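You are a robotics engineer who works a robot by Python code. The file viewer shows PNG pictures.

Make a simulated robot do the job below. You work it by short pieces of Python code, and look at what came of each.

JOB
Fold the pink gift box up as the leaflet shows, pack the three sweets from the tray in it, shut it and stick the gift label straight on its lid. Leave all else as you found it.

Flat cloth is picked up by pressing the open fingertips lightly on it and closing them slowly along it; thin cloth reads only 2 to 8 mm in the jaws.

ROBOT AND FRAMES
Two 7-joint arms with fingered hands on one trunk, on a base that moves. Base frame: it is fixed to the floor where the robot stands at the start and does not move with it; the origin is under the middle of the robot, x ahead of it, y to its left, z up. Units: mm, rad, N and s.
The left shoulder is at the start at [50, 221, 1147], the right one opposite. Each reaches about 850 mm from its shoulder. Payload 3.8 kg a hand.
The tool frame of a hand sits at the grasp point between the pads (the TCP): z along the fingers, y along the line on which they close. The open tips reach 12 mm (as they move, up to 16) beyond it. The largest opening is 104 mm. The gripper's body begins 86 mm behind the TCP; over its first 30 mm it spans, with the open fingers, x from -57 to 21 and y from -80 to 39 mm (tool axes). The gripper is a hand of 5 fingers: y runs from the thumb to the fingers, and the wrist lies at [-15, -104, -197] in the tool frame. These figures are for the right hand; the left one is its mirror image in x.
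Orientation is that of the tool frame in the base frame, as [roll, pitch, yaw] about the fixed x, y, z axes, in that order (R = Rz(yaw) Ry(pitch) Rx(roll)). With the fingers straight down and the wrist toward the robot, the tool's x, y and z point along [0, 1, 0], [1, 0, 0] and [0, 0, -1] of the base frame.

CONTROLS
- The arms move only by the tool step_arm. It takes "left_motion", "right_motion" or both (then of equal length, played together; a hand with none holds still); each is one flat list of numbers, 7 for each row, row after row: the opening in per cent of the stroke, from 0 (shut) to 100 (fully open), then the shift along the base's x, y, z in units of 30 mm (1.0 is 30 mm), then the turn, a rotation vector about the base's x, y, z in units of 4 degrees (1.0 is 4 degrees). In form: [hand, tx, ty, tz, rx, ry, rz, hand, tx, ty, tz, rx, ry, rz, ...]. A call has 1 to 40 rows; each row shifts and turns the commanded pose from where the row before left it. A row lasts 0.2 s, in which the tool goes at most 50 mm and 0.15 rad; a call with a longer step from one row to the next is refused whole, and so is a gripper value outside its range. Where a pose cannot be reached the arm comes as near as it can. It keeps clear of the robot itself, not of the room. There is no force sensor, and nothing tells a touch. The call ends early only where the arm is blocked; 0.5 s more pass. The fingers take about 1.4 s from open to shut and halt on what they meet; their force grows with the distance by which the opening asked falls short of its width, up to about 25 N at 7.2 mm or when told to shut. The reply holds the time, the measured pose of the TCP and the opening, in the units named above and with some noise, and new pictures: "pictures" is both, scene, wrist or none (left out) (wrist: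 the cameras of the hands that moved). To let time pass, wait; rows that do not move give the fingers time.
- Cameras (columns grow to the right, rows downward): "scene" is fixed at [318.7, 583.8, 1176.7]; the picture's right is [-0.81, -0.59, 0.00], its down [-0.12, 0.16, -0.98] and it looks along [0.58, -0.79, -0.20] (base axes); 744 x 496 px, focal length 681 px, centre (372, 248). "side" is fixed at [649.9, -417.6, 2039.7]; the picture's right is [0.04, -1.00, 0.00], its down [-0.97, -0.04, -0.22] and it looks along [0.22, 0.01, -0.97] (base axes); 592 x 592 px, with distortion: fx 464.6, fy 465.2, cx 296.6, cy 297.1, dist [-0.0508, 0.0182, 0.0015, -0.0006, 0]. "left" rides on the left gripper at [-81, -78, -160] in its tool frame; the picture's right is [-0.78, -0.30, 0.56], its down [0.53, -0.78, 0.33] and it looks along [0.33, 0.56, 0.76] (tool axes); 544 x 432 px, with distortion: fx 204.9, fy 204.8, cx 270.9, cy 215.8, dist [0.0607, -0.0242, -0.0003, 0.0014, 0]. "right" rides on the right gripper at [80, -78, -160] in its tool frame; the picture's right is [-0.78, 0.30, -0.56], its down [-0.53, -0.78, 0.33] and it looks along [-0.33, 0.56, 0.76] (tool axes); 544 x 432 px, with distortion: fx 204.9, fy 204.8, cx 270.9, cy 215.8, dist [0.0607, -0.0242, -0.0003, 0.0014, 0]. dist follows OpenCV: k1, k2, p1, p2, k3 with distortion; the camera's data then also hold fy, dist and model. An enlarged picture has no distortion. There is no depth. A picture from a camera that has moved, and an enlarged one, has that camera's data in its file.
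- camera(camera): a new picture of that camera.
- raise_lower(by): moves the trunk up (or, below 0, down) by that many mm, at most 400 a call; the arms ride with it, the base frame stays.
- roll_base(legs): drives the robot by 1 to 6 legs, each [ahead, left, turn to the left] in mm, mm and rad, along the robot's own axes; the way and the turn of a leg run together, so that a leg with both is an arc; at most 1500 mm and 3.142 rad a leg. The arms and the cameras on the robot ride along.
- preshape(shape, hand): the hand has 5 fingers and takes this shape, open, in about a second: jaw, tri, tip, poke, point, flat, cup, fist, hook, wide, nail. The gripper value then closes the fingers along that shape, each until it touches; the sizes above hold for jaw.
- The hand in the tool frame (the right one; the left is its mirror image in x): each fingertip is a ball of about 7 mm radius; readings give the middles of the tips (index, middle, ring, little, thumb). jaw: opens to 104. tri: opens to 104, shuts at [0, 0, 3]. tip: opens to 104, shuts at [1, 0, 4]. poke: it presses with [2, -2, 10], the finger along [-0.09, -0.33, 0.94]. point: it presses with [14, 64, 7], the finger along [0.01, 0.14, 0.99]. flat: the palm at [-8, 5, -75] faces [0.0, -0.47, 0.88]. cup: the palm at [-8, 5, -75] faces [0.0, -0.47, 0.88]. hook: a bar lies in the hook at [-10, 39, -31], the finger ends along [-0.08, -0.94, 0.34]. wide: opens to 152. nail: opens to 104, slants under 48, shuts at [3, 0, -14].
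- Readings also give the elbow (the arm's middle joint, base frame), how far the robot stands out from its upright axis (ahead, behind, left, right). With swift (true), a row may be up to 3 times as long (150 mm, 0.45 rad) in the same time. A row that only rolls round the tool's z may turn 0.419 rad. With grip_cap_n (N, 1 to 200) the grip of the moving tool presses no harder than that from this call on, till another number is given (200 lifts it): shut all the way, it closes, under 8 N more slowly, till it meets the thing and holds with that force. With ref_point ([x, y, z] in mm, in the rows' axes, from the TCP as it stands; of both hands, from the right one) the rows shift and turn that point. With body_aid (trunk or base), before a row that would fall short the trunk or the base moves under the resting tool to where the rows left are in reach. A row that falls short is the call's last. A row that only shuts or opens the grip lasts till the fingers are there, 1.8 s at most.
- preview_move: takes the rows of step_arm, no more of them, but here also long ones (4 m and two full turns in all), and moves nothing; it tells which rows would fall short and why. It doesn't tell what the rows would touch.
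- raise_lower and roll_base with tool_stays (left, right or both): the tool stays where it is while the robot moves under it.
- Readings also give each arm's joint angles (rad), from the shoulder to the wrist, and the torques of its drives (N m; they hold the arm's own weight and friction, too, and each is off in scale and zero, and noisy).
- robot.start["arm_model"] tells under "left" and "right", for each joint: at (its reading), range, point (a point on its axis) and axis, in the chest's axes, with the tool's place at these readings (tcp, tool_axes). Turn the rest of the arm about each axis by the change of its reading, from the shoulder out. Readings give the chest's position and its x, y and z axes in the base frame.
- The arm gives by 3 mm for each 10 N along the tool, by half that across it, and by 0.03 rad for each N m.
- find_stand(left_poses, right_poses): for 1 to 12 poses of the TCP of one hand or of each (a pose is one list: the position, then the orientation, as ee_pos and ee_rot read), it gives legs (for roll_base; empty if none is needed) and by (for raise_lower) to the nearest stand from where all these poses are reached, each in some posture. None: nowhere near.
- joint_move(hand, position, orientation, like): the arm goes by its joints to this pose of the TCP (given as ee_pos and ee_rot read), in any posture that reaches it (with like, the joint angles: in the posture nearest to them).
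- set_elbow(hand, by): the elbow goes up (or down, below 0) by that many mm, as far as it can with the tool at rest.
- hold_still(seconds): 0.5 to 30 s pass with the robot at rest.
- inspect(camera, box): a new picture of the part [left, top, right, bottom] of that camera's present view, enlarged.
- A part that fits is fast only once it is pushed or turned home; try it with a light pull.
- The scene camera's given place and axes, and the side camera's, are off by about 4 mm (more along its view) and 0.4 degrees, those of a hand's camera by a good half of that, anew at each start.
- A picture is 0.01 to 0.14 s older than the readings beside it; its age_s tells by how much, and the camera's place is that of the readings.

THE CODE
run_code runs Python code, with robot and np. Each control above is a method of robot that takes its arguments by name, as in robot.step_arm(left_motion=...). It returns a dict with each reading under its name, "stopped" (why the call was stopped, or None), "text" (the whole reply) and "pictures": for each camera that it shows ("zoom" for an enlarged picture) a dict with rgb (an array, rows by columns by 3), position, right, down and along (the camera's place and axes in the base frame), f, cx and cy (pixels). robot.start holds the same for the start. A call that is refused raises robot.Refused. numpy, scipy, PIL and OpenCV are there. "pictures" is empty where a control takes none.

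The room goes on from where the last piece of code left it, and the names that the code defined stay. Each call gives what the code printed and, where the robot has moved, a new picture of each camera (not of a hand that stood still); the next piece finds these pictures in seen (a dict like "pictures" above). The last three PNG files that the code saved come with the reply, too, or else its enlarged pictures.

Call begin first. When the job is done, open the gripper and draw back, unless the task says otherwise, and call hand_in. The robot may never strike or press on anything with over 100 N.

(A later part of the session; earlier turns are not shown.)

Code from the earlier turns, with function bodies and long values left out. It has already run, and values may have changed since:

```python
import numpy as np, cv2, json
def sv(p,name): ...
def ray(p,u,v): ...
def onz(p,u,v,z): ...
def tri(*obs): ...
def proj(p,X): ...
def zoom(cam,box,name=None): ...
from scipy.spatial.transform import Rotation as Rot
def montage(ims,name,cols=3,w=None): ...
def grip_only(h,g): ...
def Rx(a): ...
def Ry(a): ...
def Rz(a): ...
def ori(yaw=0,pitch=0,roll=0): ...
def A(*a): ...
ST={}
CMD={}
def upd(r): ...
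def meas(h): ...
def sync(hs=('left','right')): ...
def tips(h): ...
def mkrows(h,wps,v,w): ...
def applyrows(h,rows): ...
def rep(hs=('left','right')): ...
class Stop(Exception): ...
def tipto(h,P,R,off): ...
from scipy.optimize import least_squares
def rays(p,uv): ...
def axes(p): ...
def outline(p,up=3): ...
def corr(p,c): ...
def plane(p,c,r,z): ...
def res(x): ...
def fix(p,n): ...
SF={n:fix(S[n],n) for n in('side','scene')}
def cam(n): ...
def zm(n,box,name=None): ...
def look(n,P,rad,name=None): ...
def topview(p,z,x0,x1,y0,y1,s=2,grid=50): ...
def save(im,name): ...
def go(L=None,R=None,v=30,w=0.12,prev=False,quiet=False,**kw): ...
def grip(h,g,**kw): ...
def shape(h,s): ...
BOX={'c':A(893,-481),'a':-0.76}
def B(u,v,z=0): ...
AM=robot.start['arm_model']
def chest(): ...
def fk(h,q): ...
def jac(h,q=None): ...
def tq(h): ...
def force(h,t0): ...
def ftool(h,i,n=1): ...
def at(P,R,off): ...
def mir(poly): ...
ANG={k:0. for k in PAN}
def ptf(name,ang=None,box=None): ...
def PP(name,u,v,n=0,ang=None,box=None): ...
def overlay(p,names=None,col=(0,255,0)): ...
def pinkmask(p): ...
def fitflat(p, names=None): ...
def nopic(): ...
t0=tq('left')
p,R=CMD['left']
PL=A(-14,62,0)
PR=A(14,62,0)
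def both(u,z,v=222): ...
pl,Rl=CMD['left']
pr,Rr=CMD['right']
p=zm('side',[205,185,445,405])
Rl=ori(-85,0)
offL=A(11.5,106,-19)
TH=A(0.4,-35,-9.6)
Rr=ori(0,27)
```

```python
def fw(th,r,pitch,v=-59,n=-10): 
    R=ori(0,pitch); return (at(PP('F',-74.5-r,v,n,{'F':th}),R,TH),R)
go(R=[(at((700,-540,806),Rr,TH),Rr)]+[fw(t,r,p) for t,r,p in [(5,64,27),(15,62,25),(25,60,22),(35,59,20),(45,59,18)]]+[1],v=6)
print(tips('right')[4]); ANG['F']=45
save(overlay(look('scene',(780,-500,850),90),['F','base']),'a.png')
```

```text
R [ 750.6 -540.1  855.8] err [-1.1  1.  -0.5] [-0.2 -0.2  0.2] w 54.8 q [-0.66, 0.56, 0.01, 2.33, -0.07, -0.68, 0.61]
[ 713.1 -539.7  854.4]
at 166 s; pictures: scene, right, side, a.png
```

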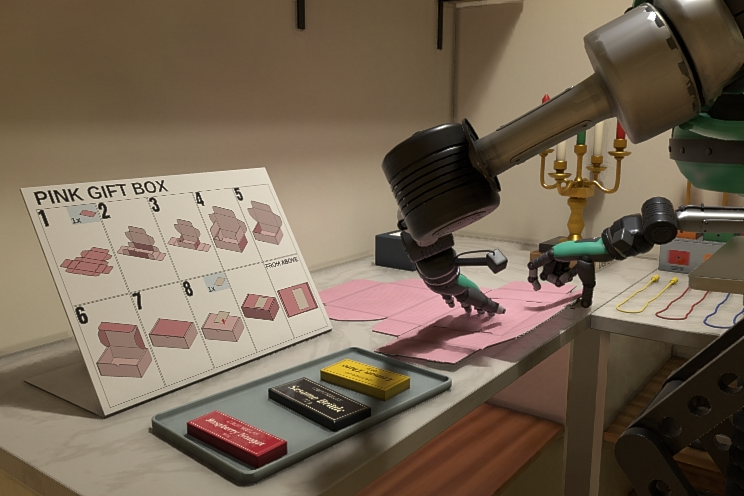

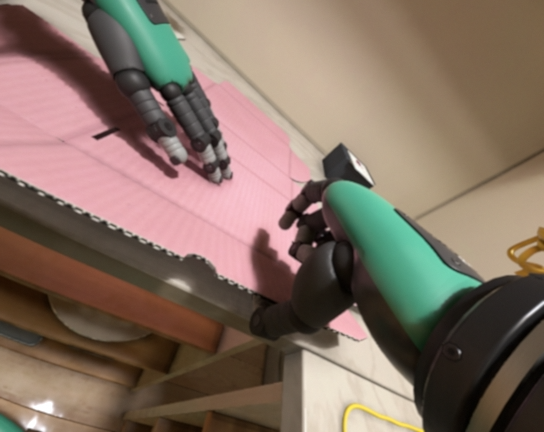

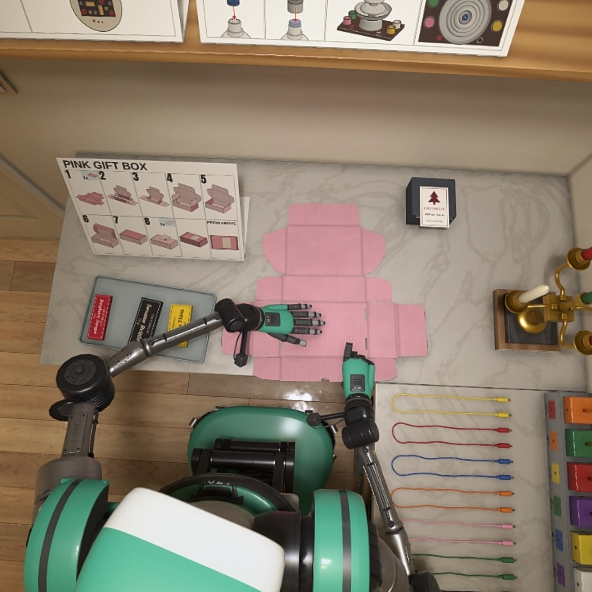

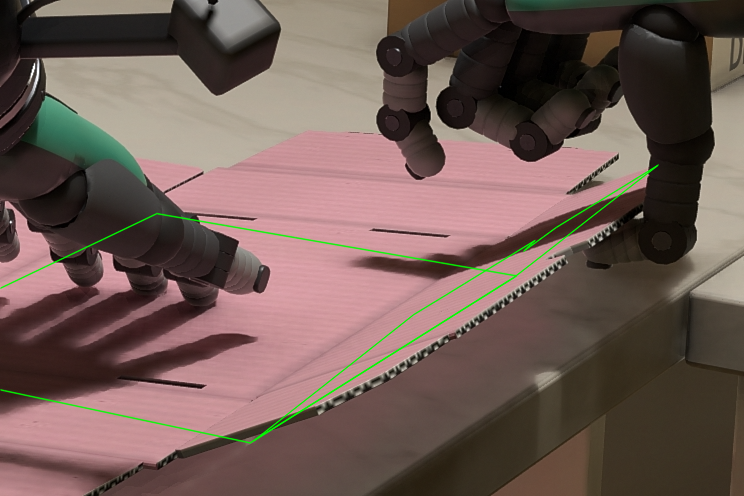

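```python
print(force('left',t0),tips('left')[:3])
p,R=CMD['left']
go(L=[(p+A(0,0,-7),R),2],v=3); print(force('left',t0),tips('left')[:3])
ims=[overlay(look('scene',(780,-500,850),90),['base'])]
go(R=[fw(t,r,p) for t,r,p in [(55,60,17),(65,61,16),(75,62,15)]]+[1],v=6)
ANG['F']=75
ims.append(overlay(look('scene',(780,-500,850),90),['base']))
montage(ims,'a.png',2)
```

```text
[ 3.5 -3.2 13.5] [[ 832.8 -466.1  834.8]
 [ 856.9 -474.8  831.5]
 [ 876.4 -463.7  835.2]]
L [ 835.6 -371.3  800.6] err [ 3.1 -5.3 11.1] [-3.8 -0.8  0.4] w 96.1 q [1.08, 0.34, -1.6, 1.31, 1.57, -0.63, -0.7]
[ 4.4 -1.3 18.2] [[ 832.9 -466.   831.3]
 [ 855.8 -475.   828.2]
 [ 876.6 -463.6  831.9]]
R [ 774.  -541.1  879.1] err [-0.9 -0.2  2. ] [-0.1 -0.6 -0.1] w 54.9 q [-0.52, 0.63, -0.01, 2.35, 0.06, -0.85, 0.59]
at 169 s; pictures: scene, right, left, side, a.png
```

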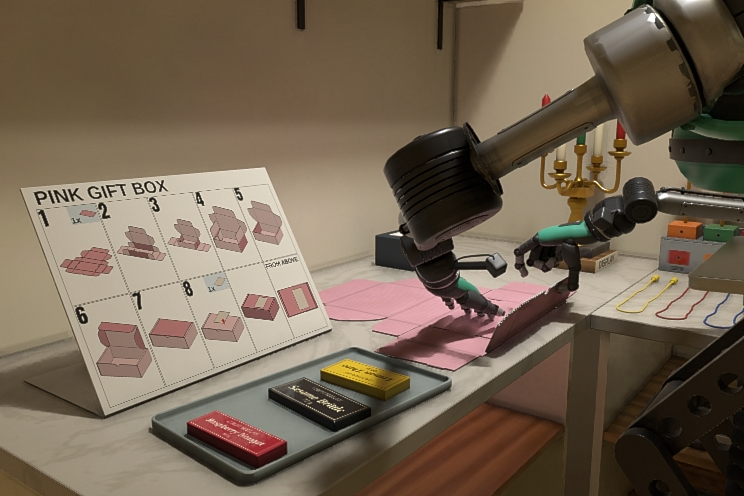

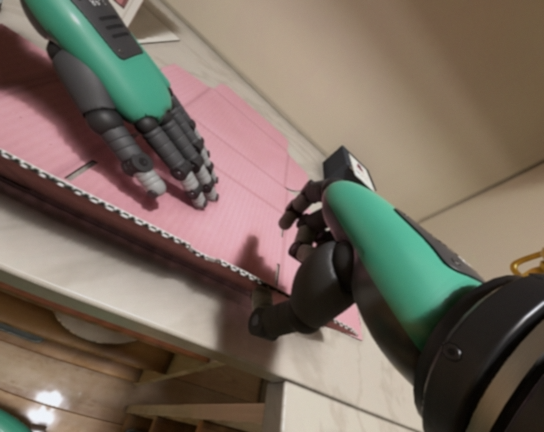

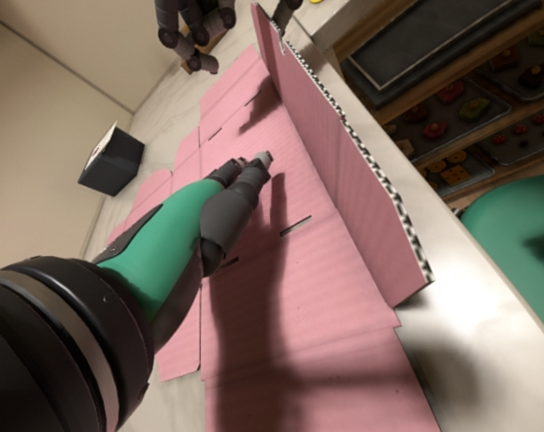

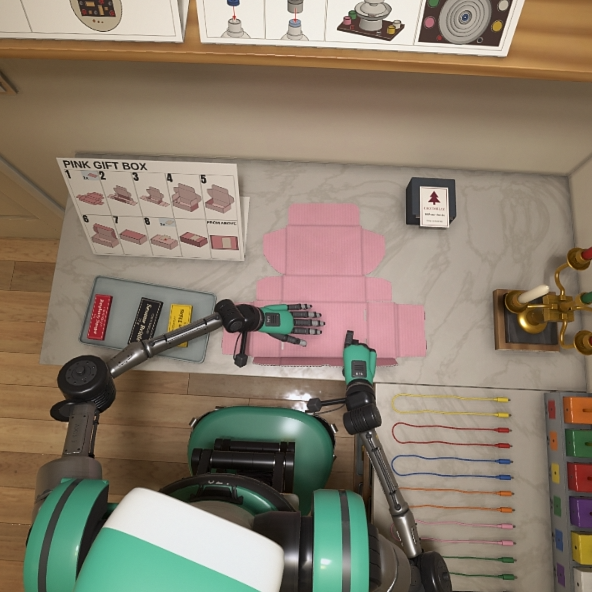

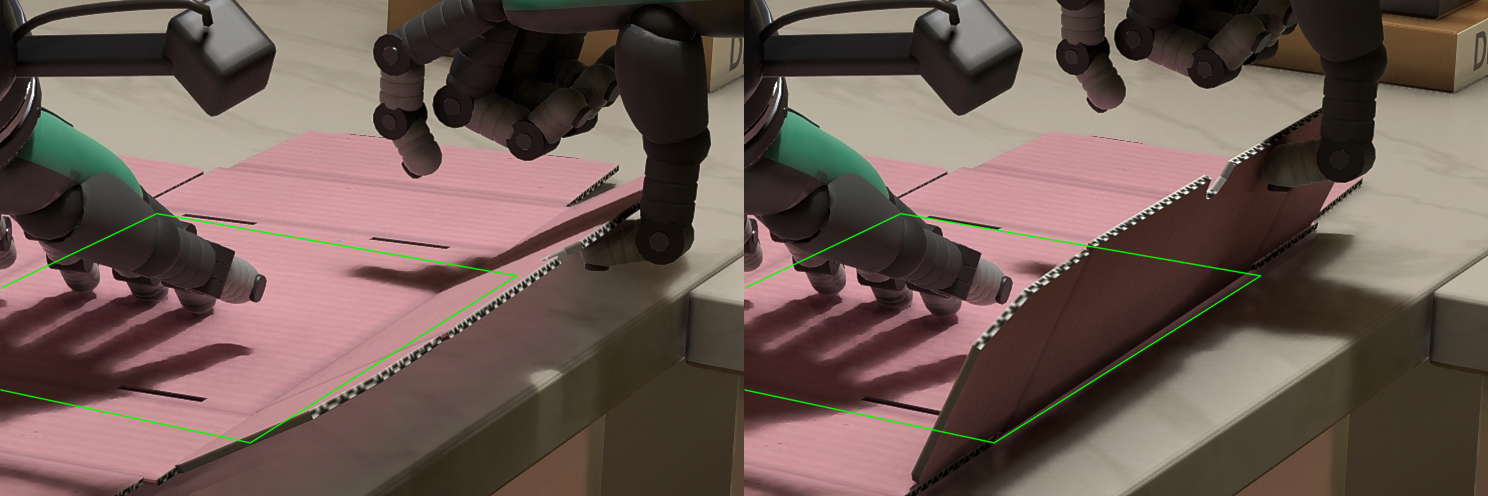

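```python
go(R=[fw(t,r,p) for t,r,p in [(85,62,15),(95,62,14),(105,62,13),(117,62,12)]]+[3],v=6)
print(tips('right')[4])
ims=[cam('left')]
go(R=[fw(t,r,p) for t,r,p in [(105,62,13),(90,62,14),(70,62,15),(55,66,15)]]+[2],v=8,quiet=True)
ANG['F']=90
pl=cam('left'); ims.append(pl)
ps=look('side',B(0,0,30),290); ims.append(overlay(ps))
pc=look('scene',(780,-500,850),90); ims.append(overlay(pc,['base','F','eFL','eFR']))
montage(ims,'a.png',2)
```

```text
R [ 819.  -540.3  880.2] err [-0.7  0.3  2.5] [ 0.3 -0.5 -0.2] w 55.0 q [-0.27, 0.67, -0.1, 2.22, 0.17, -0.96, 0.56]
[ 782.  -539.9  881.4]
at 175 s; pictures: scene, right, side, a.png
```

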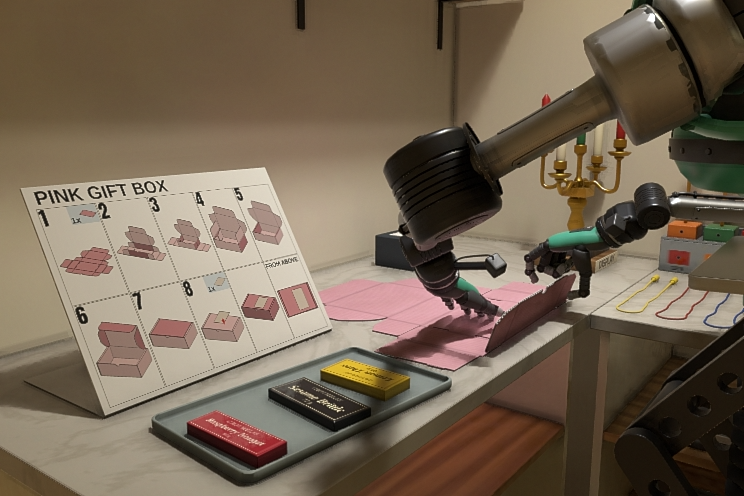

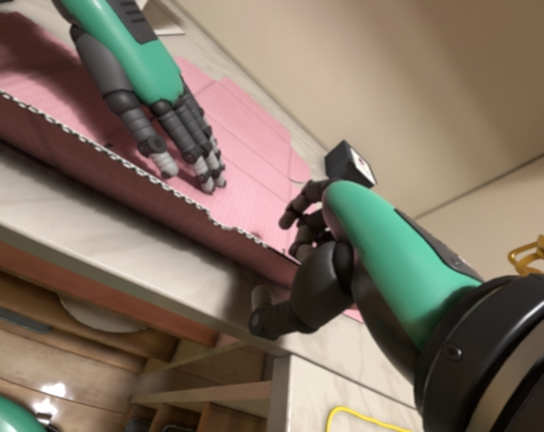

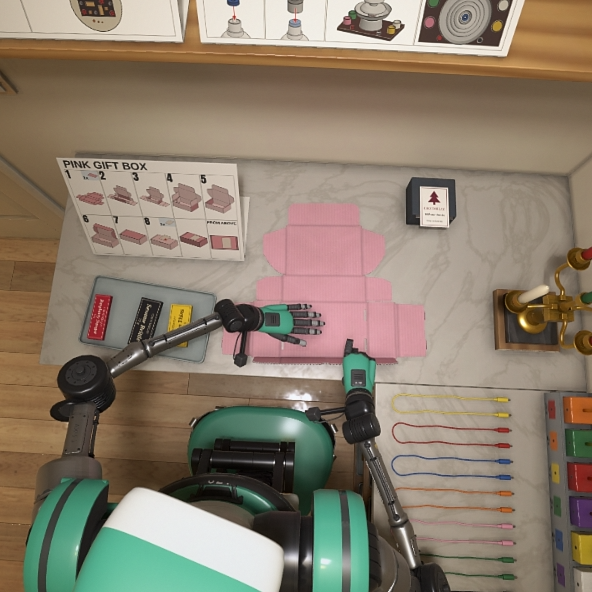

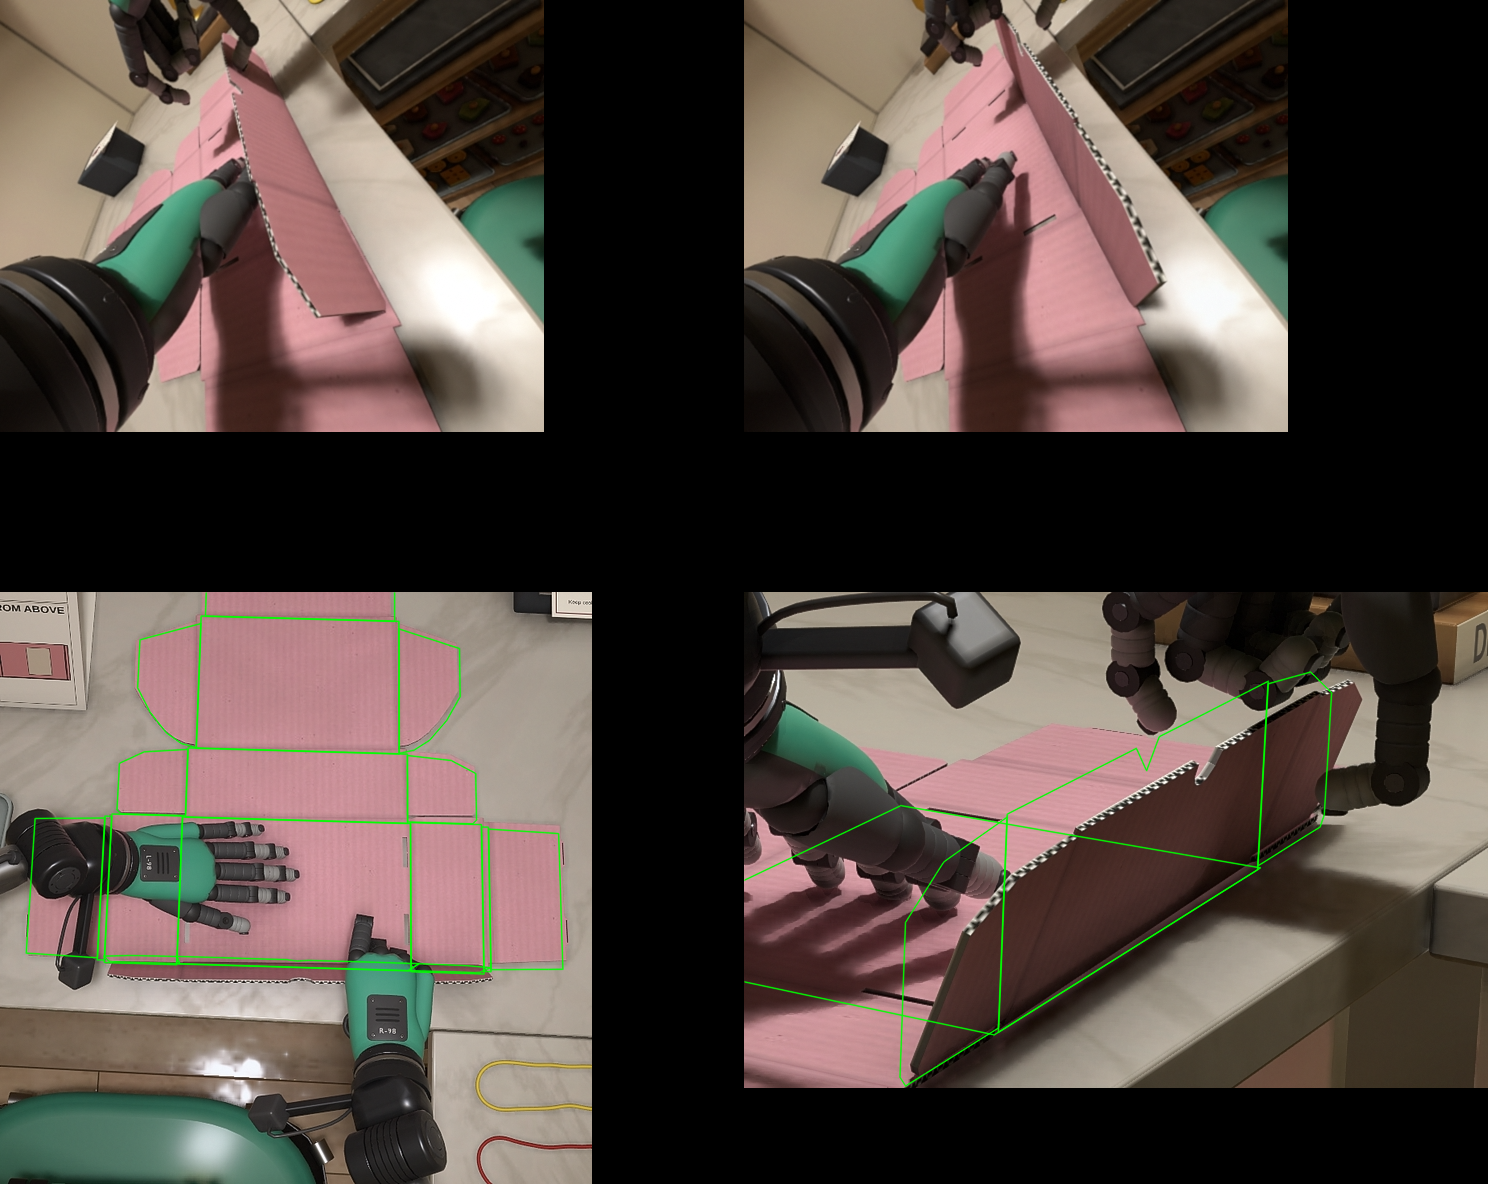

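```python
def fitpts(obs,free,pose=True,tie=None):
    def setp(x):
        b={'c':x[:2],'a':x[2]} if pose else BOX
        a=dict(zip(free,x[3 if pose else 0:]))
        return a,b
    def f(x):
        a,b=setp(x); out=[]
        for p,k,uv,px in obs:
            X=PP(k,uv[0],uv[1],uv[2] if len(uv)>2 else 0,a,b); d=(X-p['position'])@p['along']
            out+=list((proj(p,X)[0]-px)*d/p['f'])
        return np.r_[out,(x-x0)*0.01]
    x0=np.r_[[*BOX['c'],BOX['a']] if pose else [],[ANG[k] for k in free]]
    s=least_squares(f,x0); a,b=setp(s.x); ANG.update(a); BOX.update(b)
    print('box',BOX['c'],round(BOX['a'],1),{k:round(float(v),1) for k,v in a.items()},'res',np.linalg.norm(s.fun[:2*len(obs)].reshape(-1,2),axis=1))
fitflat(ps)
fitpts([(pc,'F',(-147,113),(333,238)),(pc,'F',(-147,10),(452,171)),(pc,'eFL',(-142,158),(271,284)),(pc,'eFR',(-142,-158),(607,90))],['F'],pose=False)
upd(robot.hold_still(seconds=10))
pc2=look('scene',(780,-500,850),90)
save(overlay(pc2,['base','F','eFL','eFR']),'a.png')
```

```text
box [ 841.1 -482.     1.5] inl 0.4
box [ 841.1 -482. ] 1.5 {'F': 72.1} res [1.4 0.9 2.1 0.9]
at 185 s; pictures: scene, side, a.png
```

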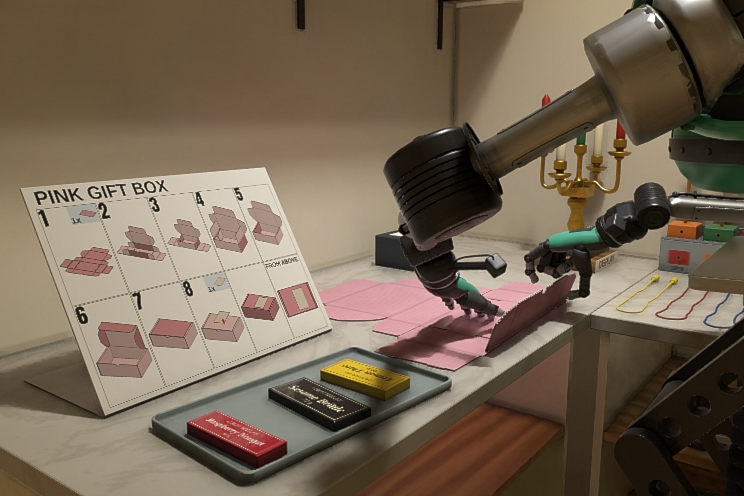

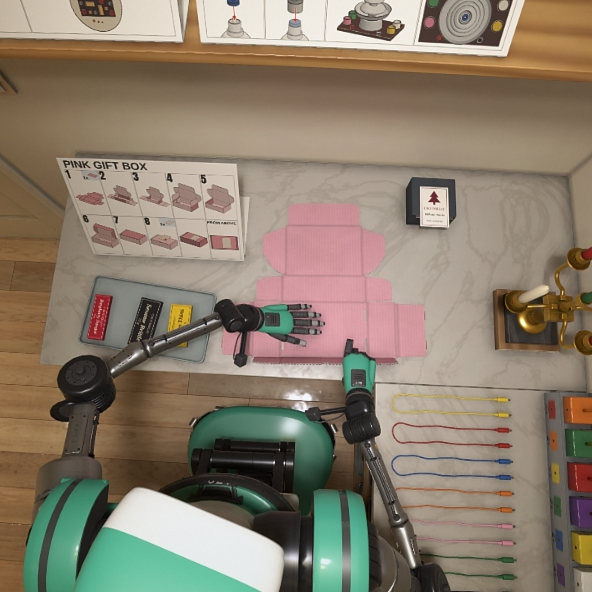

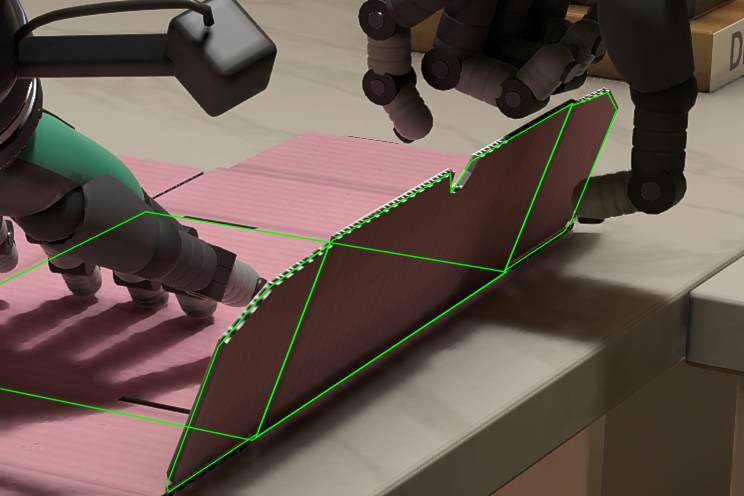

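```python
Rl=ori(-85,0)
go(L=[(at(B(15,10,18),Rl,offL),Rl),(at(B(42,15,18),Rl,offL),Rl)],v=10,quiet=True)
go(L=[(at(B(42,15,-7),Rl,offL),Rl),1],v=4)
go(R=[fw(t,r,p) for t,r,p in [(65,62,15),(75,62,15),(85,62,15),(95,62,14),(105,62,13),(115,62,12),(125,62,12),(134,62,12)]]+[15],v=8)
pa=look('scene',(780,-500,850),90)
go(R=[fw(t,r,p) for t,r,p in [(120,62,13),(105,62,13),(90,62,14),(70,64,15)]]+[2],v=8,quiet=True)
pc=look('scene',(780,-500,850),90)
ANG['F']=130; a=overlay(pa,['base','F']); ANG['F']=86
montage([a,overlay(pc,['base','F'])],'a.png',2)
```

```text
L [ 863.7 -363.7  799.3] err [ 1.7 -2.4  6.8] [-2.3 -0.6  0.1] w 0.0 q [1.09, 0.28, -1.56, 1.17, 1.64, -0.7, -0.82]
R [ 841.1 -541.7  872.2] err [0.8 0.7 2.8] [-0.2 -0.4 -0.2] w 55.0 q [-0.19, 0.66, -0.14, 2.15, 0.18, -0.96, 0.56]
at 198 s; pictures: scene, right, left, side, a.png
```

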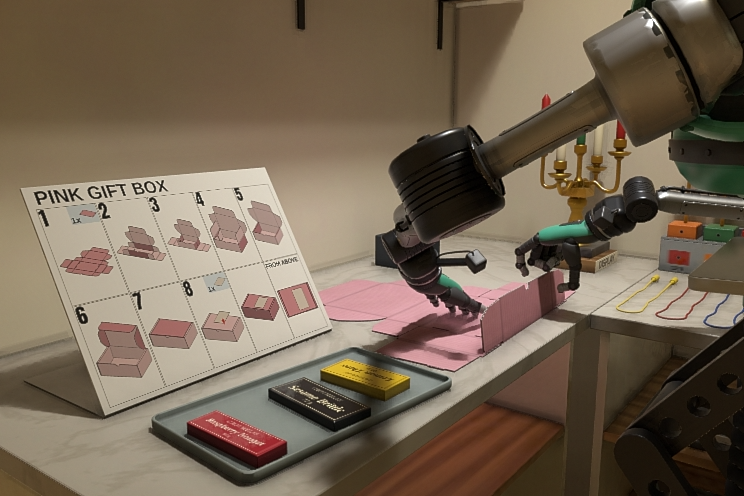

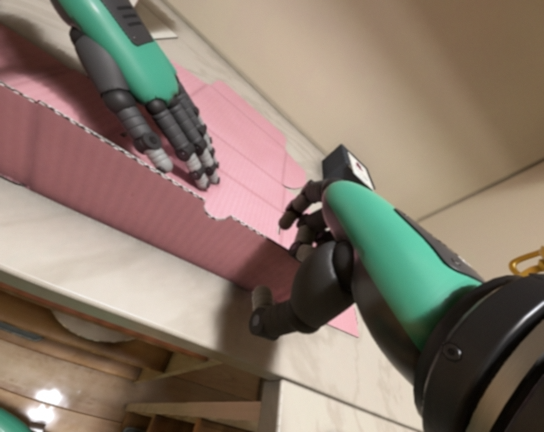

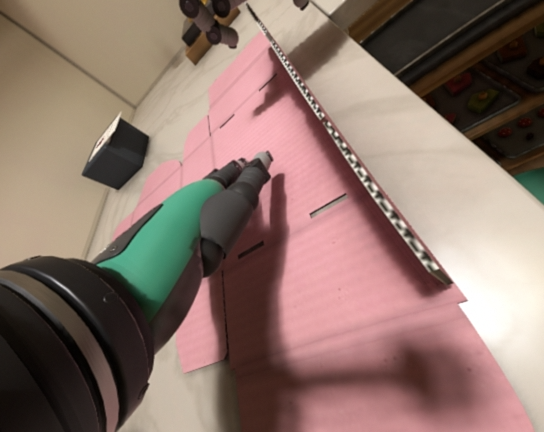

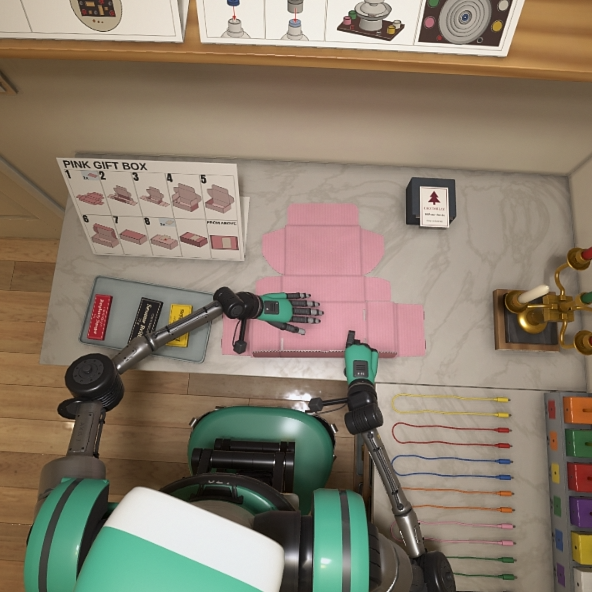

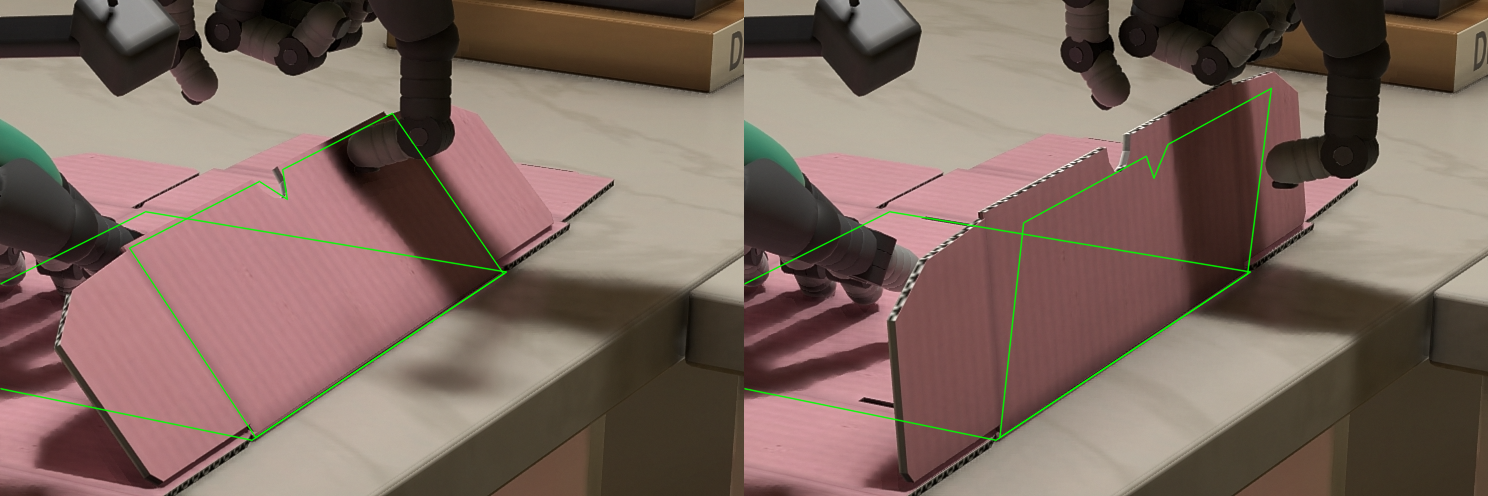

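```python
fitpts([(pc,'F',(-147,113),(981-744,214)),(pc,'F',(-147,10),(1104-744,149)),(pc,'eFL',(-129,183),(892-744,320))],['F'],pose=False)
p,R=CMD['left']; pr,Rr=CMD['right']
go(L=[(p+A(0,10,130),R)],R=[(pr+A(-10,0,60),Rr),(A(800,-700,1000),ori(20,0),100)],quiet=True)
shape('left','jaw'); shape('right','jaw')
def ik(h,P,R,q0=None,n=12,seed=0,all_=False):
    rg=np.array(AM[h]['range']); rng=np.random.default_rng(seed); out=[]
    qq=np.array(ST[h+'_joint angles'] if q0 is None else q0,float)
    for k in range(n):
        qs=np.clip(qq if k==0 else rng.uniform(rg[:,0],rg[:,1]),rg[:,0]+.031,rg[:,1]-.031)
        def f(q):
            p,Q,pts,_=fk(h,q); return np.r_[(p-P)/10,Rot.from_matrix(Q@R.T).as_rotvec()*20,(q-qq)*0.01]
        s=least_squares(f,qs,bounds=(rg[:,0]+.03,rg[:,1]-.03),max_nfev=60)
        e=np.linalg.norm(s.fun[:6]); out.append((round(e,2),np.linalg.norm(s.x-qq),s.x))
        if e<0.05 and not all_: break
    out.sort(key=lambda t:(t[0]>0.05,t[0] if t[0]>0.05 else t[1])); return out if all_ else out[0]
def fork(rho,s,t):
    e=A(np.cos(np.radians(rho)),0,np.sin(np.radians(rho))); m=A(-e[2],0,e[0])
    return Rz(BOX['a'])@np.array([e,-m,A(0,1,0)]).T@Ry(-t)@Rx(-s)
r=upd(robot.raise_lower(by=-80)); print(r['stopped'],ST['chest position']); sync()
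FT=A(-11,27,4)
q=None
for P,o in [((980,-660,850),(0,20,0)),((980,-590,840),(0,20,0)),((960,-590,880),(40,15,10)),((900,-590,915),(80,10,25)),((840,-590,905),(95,0,30))]:
    R=fork(*o); e,d,q=ik('right',at(P,R,FT),R,q); print(e,np.round(q,2).tolist(),fk('right',q)[2][[3,5]].ravel())
```

```text
box [ 841.1 -482. ] 1.5 {'F': 97.6} res [1. 1. 2.]
None [401.0, -287.4, 1172.8]
0.35 [1.54, 0.56, -2.35, 0.19, -0.23, 1.57, -2.1] [ 692.3 -646.7 1109.6  975.2 -801.8 1043.7]
0.0 [1.75, 0.67, -2.41, 0.73, -0.29, 1.27, -1.95] [ 682.7 -673.5 1160.8  979.8 -734.1 1032.4]
0.0 [1.87, 1.19, -2.21, 1.42, -0.46, 0.72, -2.47] [ 570.6 -771.3 1173.7  867.5 -751.1 1032.5]
0.0 [1.77, 1.59, -2.1, 1.82, -0.2, 0.47, 2.8] [ 461.2 -800.9 1155.   754.7 -754.5 1012.9]
0.0 [1.81, 1.74, -2.21, 1.89, -0.13, 0.61, 2.39] [ 417.7 -800.4 1147.7  705.3 -769.9  990.3]
at 204 s; pictures: scene, right, left, side
```

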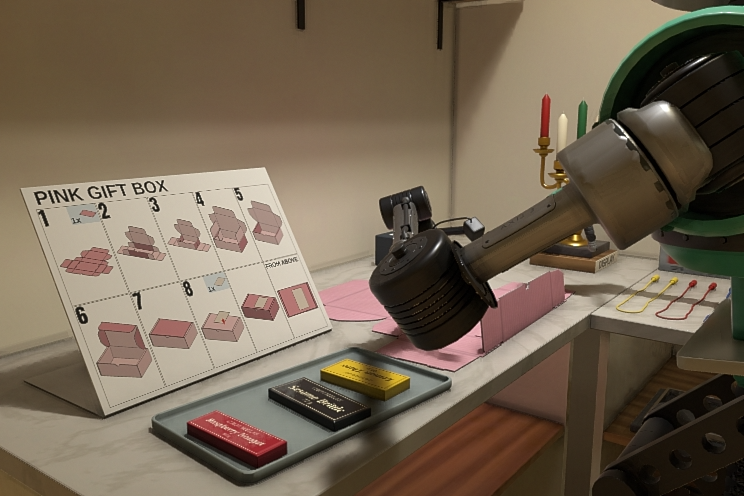

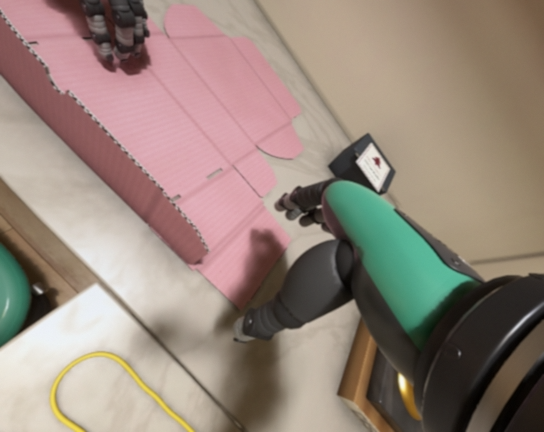

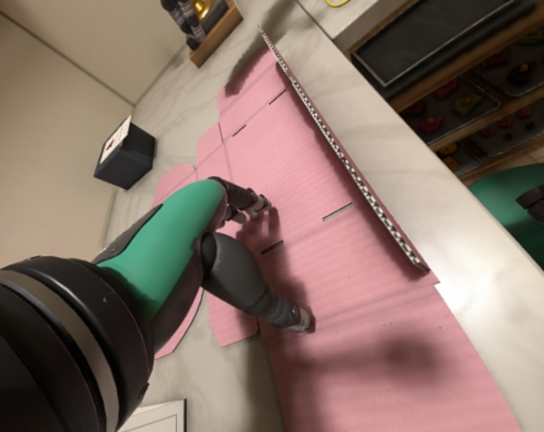

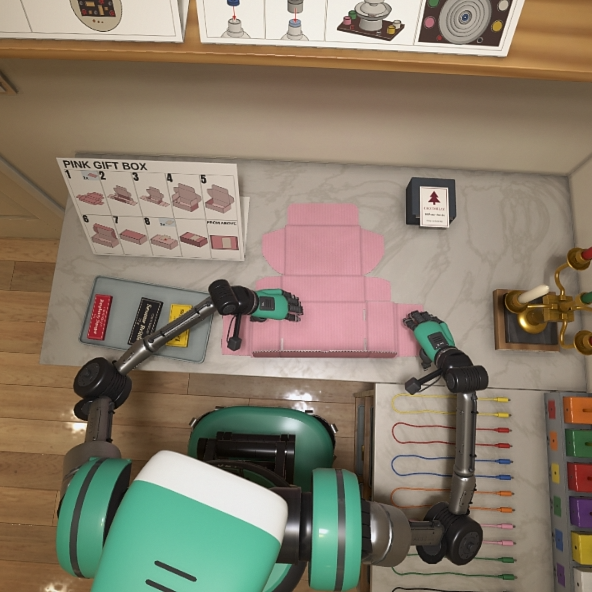

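```python
p,R=CMD['left']; pr,Rr=CMD['right']; print(p,pr)
go(L=[(p+A(-40,0,130),R)],R=[(pr+A(-40,0,60),Rr)],quiet=True)
r=upd(robot.roll_base(legs=[[40,0,0]])); print(r['stopped'],ST['robot x, y, heading']); sync()
r=upd(robot.set_elbow(hand='left',by=150)); print(ST['left_elbow'])
q=None
for P,o in [((980,-680,850),(0,20,0)),((980,-590,840),(0,20,0)),((960,-590,880),(40,15,10)),((900,-590,915),(80,10,25)),((840,-590,905),(95,0,30))]:
    R=fork(*o); print(P)
    for e,d,q in ik('right',at(P,R,FT),R,None,n=8,all_=True)[:4]: print('  ',e,np.round(q,2).tolist(),fk('right',q)[2][3])
R=fork(0,20,0)
go(R=[(at((960,-690,920),R,FT),R)],prev=True,w=0.14)
```

```text
[ 863.3 -351.5  844.9] [ 800.8 -699.7  924.2]
None [436.4, -286.0, 0.001]
[745.4, 57.4, 1187.5]
(980, -680, 850)
   0.0 [1.03, 0.64, -0.14, 0.67, 1.04, -1.87, 1.23] [ 684.3 -679.  1044.9]
   0.0 [1.53, 0.2, 1.78, 0.67, -1.27, -1.8, 0.65] [ 756.  -594.4 1116.6]
   0.0 [1.6, 0.23, 1.97, 0.67, -1.47, -1.74, 0.64] [ 756.8 -599.  1131.6]
   0.0 [1.67, 0.26, 2.13, 0.67, -1.65, -1.68, 0.64] [ 756.  -605.3 1144.3]
(980, -590, 840)
   0.0 [0.81, 0.53, -0.05, 1.06, 1.03, -1.88, 1.48] [ 663.7 -652.3  989.9]
   0.0 [1.69, -0.09, 2.04, 1.06, -1.49, -1.65, 0.57] [ 773.7 -508.3 1154.3]
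   0.0 [1.71, -0.08, 2.07, 1.06, -1.53, -1.63, 0.56] [ 773.8 -510.7 1159. ]
   0.0 [1.81, -0.01, 2.26, 1.06, -1.71, -1.53, 0.57] [ 772.9 -526.2 1181.8]
(960, -590, 880)
   0.0 [0.3, 0.81, 0.07, 1.59, 1.5, -1.35, 1.1] [ 544.9 -719.   974.8]
   0.0 [1.85, -0.17, 2.15, 1.59, -1.17, -1.65, -0.34] [ 771.3 -483.2 1198. ]
   0.0 [-0.82, 1.97, 0.34, 1.59, -0.17, 0.63, -2.68] [ 595.3 -772.3 1216.7]
   0.0 [0.47, 1.24, -0.48, 1.59, -1.17, 0.96, -2.11] [ 541.9 -778.3 1074.1]
(900, -590, 915)
   0.0 [-0.14, 0.58, 0.49, 1.94, 1.6, -1.19, 0.38] [ 444.9 -678.1  931.4]
   0.0 [1.88, -0.15, 2.2, 1.94, -0.93, -1.94, -1.24] [ 770.9 -487.1 1204.4]
   0.0 [-0.56, 1.13, 0.46, 1.94, -0.96, 0.67, -2.97] [ 429.8 -776.1 1062.2]
   0.0 [-0.53, 1.11, 0.45, 1.94, -1.0, 0.69, -2.95] [ 428.7 -773.4 1056.1]
(840, -590, 905)
   0.0 [-0.29, 0.48, 0.63, 1.99, 1.74, -1.3, 0.0] [ 403.  -656.2  926.6]
   0.0 [1.99, 0.09, 2.33, 1.99, -1.23, -1.93, -1.74] [ 762.9 -553.4 1231.6]
   0.0 [-1.03, 1.15, 0.73, 1.99, -0.51, 0.69, 2.65] [ 397.  -781.2 1105.3]
   0.0 [2.07, 0.17, 2.38, 1.99, -1.32, -1.83, -1.78] [ 752.6 -576.1 1252.2]
16 rows: every row is in reach
right fingertips at the last pose, as now bent (base frame): [[978.0, -701.0, 891.0], [961.0, -700.0, 890.0], [944.0, -704.0, 892.0], [929.0, -721.0, 901.0], [971.0, -662.0, 1003.0]]
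at 213 s; pictures: scene, right, left, side
```

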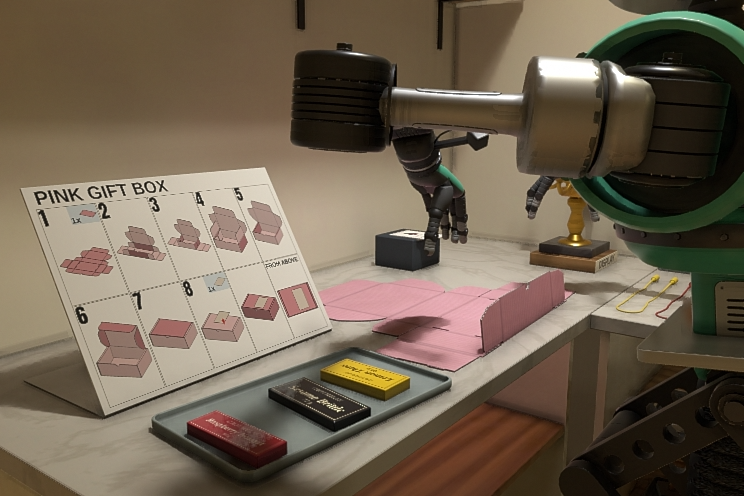

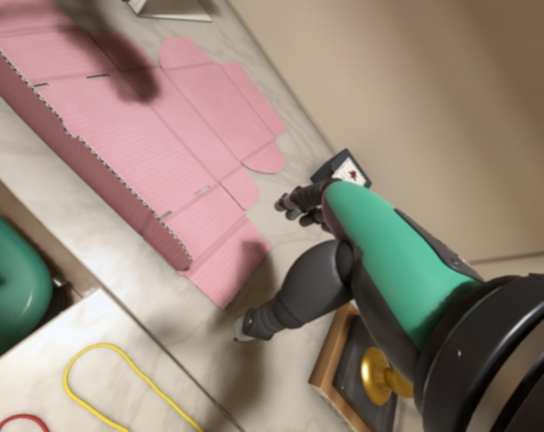

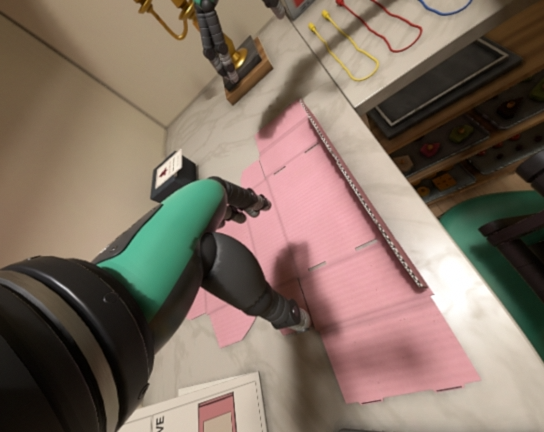

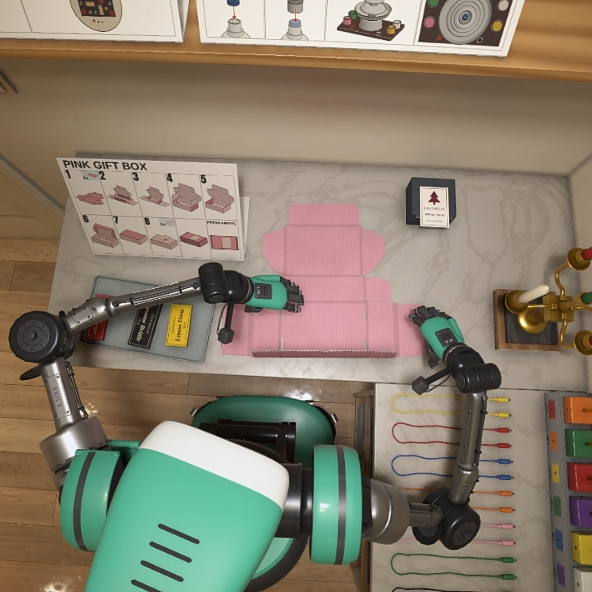

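```python
for a in [(563,114),(600,114)]: print(tri((SF['scene'],*a),(SF['side'],548,289)))
print('leaf',tri((SF['scene'],266,167),(SF['side'],237,164)),tri((SF['scene'],21,189),(SF['side'],57,158)),tri((SF['scene'],331,328),(SF['side'],243,261)))
def rep(hs=('left','right')):
    for h in hs:
        p,R=meas(h); e=p-CMD[h][0]; er=np.degrees(Rot.from_matrix(R@CMD[h][1].T).as_rotvec())
        print(h[0].upper(),p,'err',e,er,'w',ST[h+'_gripper_width'],'q',[round(x,2) for x in ST[h+'_joint angles']],'el',np.round(ST[h+'_elbow']))
Rl=Rz(BOX['a'])@ori(0,-5)
Pg=PP('F',-74.5-50,-40)+A(0,0,0)
print(Pg)
go(L=[(Pg+A(0,0,110),Rl,45)],quiet=True)
go(L=[(Pg+A(0,0,2),Rl,45),1],v=12)
montage([look('scene',Pg,80),cam('right')],'a.png',2)
```

```text
(array([ 882.1, -895.3, 1176.2]), [2.4, 2.4])
(array([ 843.9, -903.6, 1179.6]), [36.0, 36.0])
leaf (array([1168.8, -262.7, 1086.2]), [0.3, 0.3]) (array([1175.1,  157.1, 1083.9]), [0.8, 0.8]) (array([1020.4, -255.6,  826.2]), [0.3, 0.3])
[ 774.3 -523.8  869.6]
L [ 774.4 -524.8  873.6] err [ 0.1 -1.   2. ] [ 0.1  0.1 -0.1] w 45.2 q [1.47, -0.33, -1.69, 1.47, 0.84, -1.66, 1.84] el [ 742. -189. 1110.]
at 221 s; pictures: scene, left, side, a.png
```

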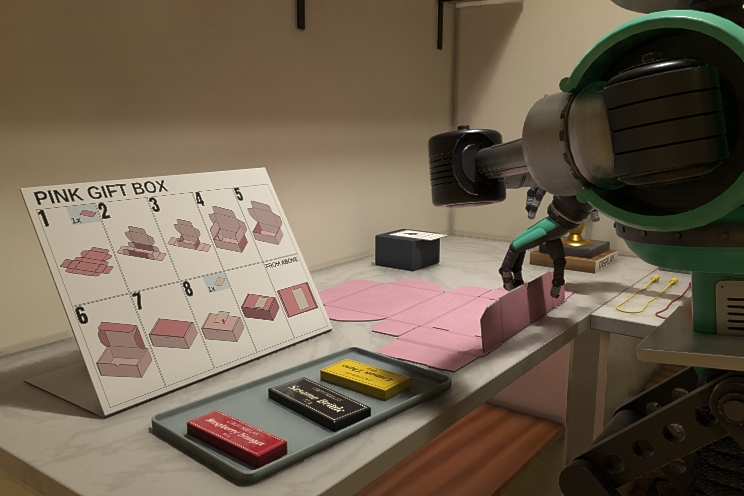

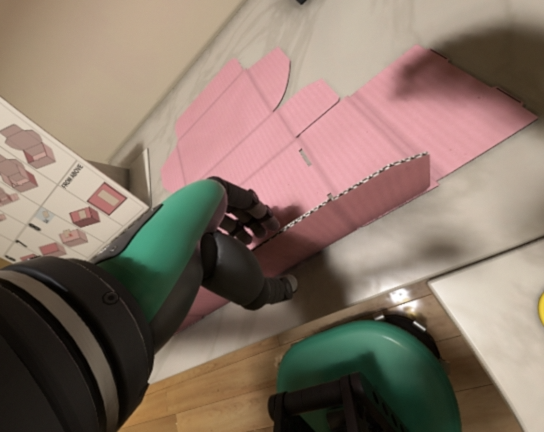

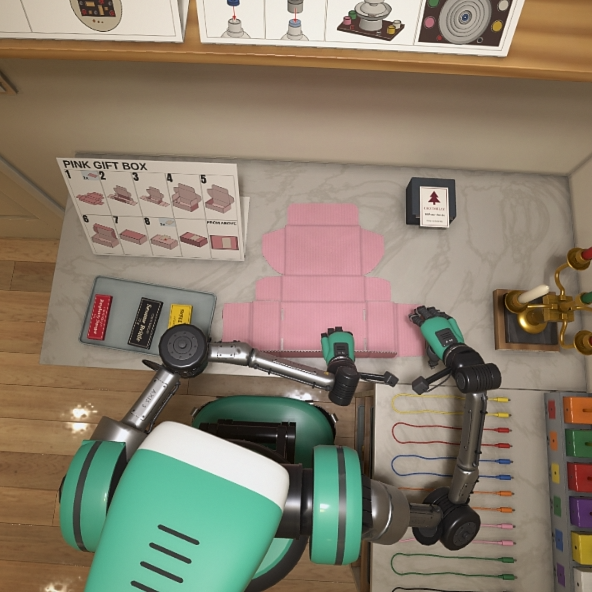

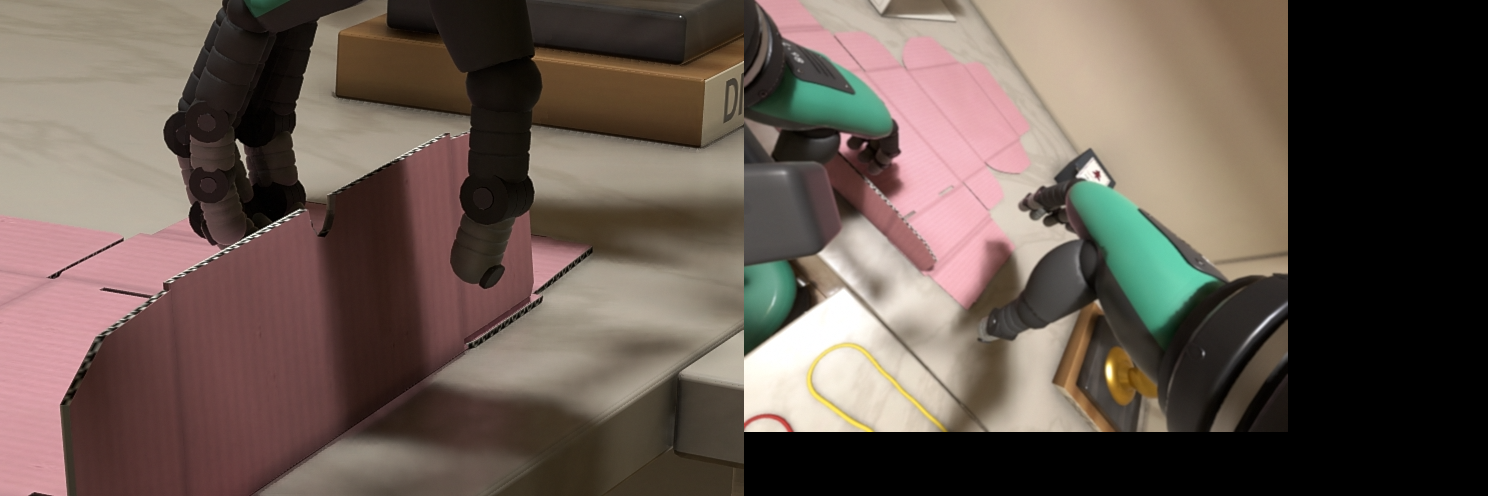

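```python
Rf=fork(0,20,0)
go(R=[(at((900,-680,960),ori(20,0),FT),ori(20,0),40),(at((960,-660,930),Rf,FT),Rf),(at((982,-660,900),Rf,FT),Rf)],w=0.1)
print(ST['right_fingertips'],tips('right'))
print(grip('left',0,grip_cap_n=15)); go(L=[3],quiet=True); print(ST['left_gripper_width'],ST['left_fingertips'])
p,R=CMD['left']
go(L=[(p+A(-32,10,30),Rz(-1.5)@R),1],v=6)
save(look('scene',(900,-500,860),140),'a.png')
```

```text
R [ 992.  -654.6  927.9] err [-0.8 -0.4  1.2] [-0.1  0.1  0.3] w 41.0 q [1.06, 0.8, -0.45, 0.87, 1.41, -1.84, 1.43] el [ 668. -708. 1064.]
[[6.1, 28.7, 4.1], [-10.9, 26.9, 4.0], [-27.5, 28.5, 0.2], [-43.0, 31.4, -11.7], [0.5, -27.7, 3.4]] [[ 998.2 -660.4  899.5]
 [ 981.2 -660.4  901.3]
 [ 964.8 -665.1  901.1]
 [ 949.7 -677.8  902.5]
 [ 992.1 -641.9  952.7]]
0.0
0.0 [[-4.4, 4.4, 4.4], [11.7, 4.7, 2.7], [27.8, 4.0, 1.0], [42.9, 1.4, -12.0], [0.6, -7.2, 2.5]]
L [ 742.9 -516.   902.5] err [ 0.6 -2.2  0.9] [-0.1 -0.1 -0.1] w 0.0 q [1.43, -0.3, -1.61, 1.62, 0.79, -1.79, 1.85] el [ 742. -183. 1102.]
at 233 s; pictures: scene, right, left, side, a.png
```

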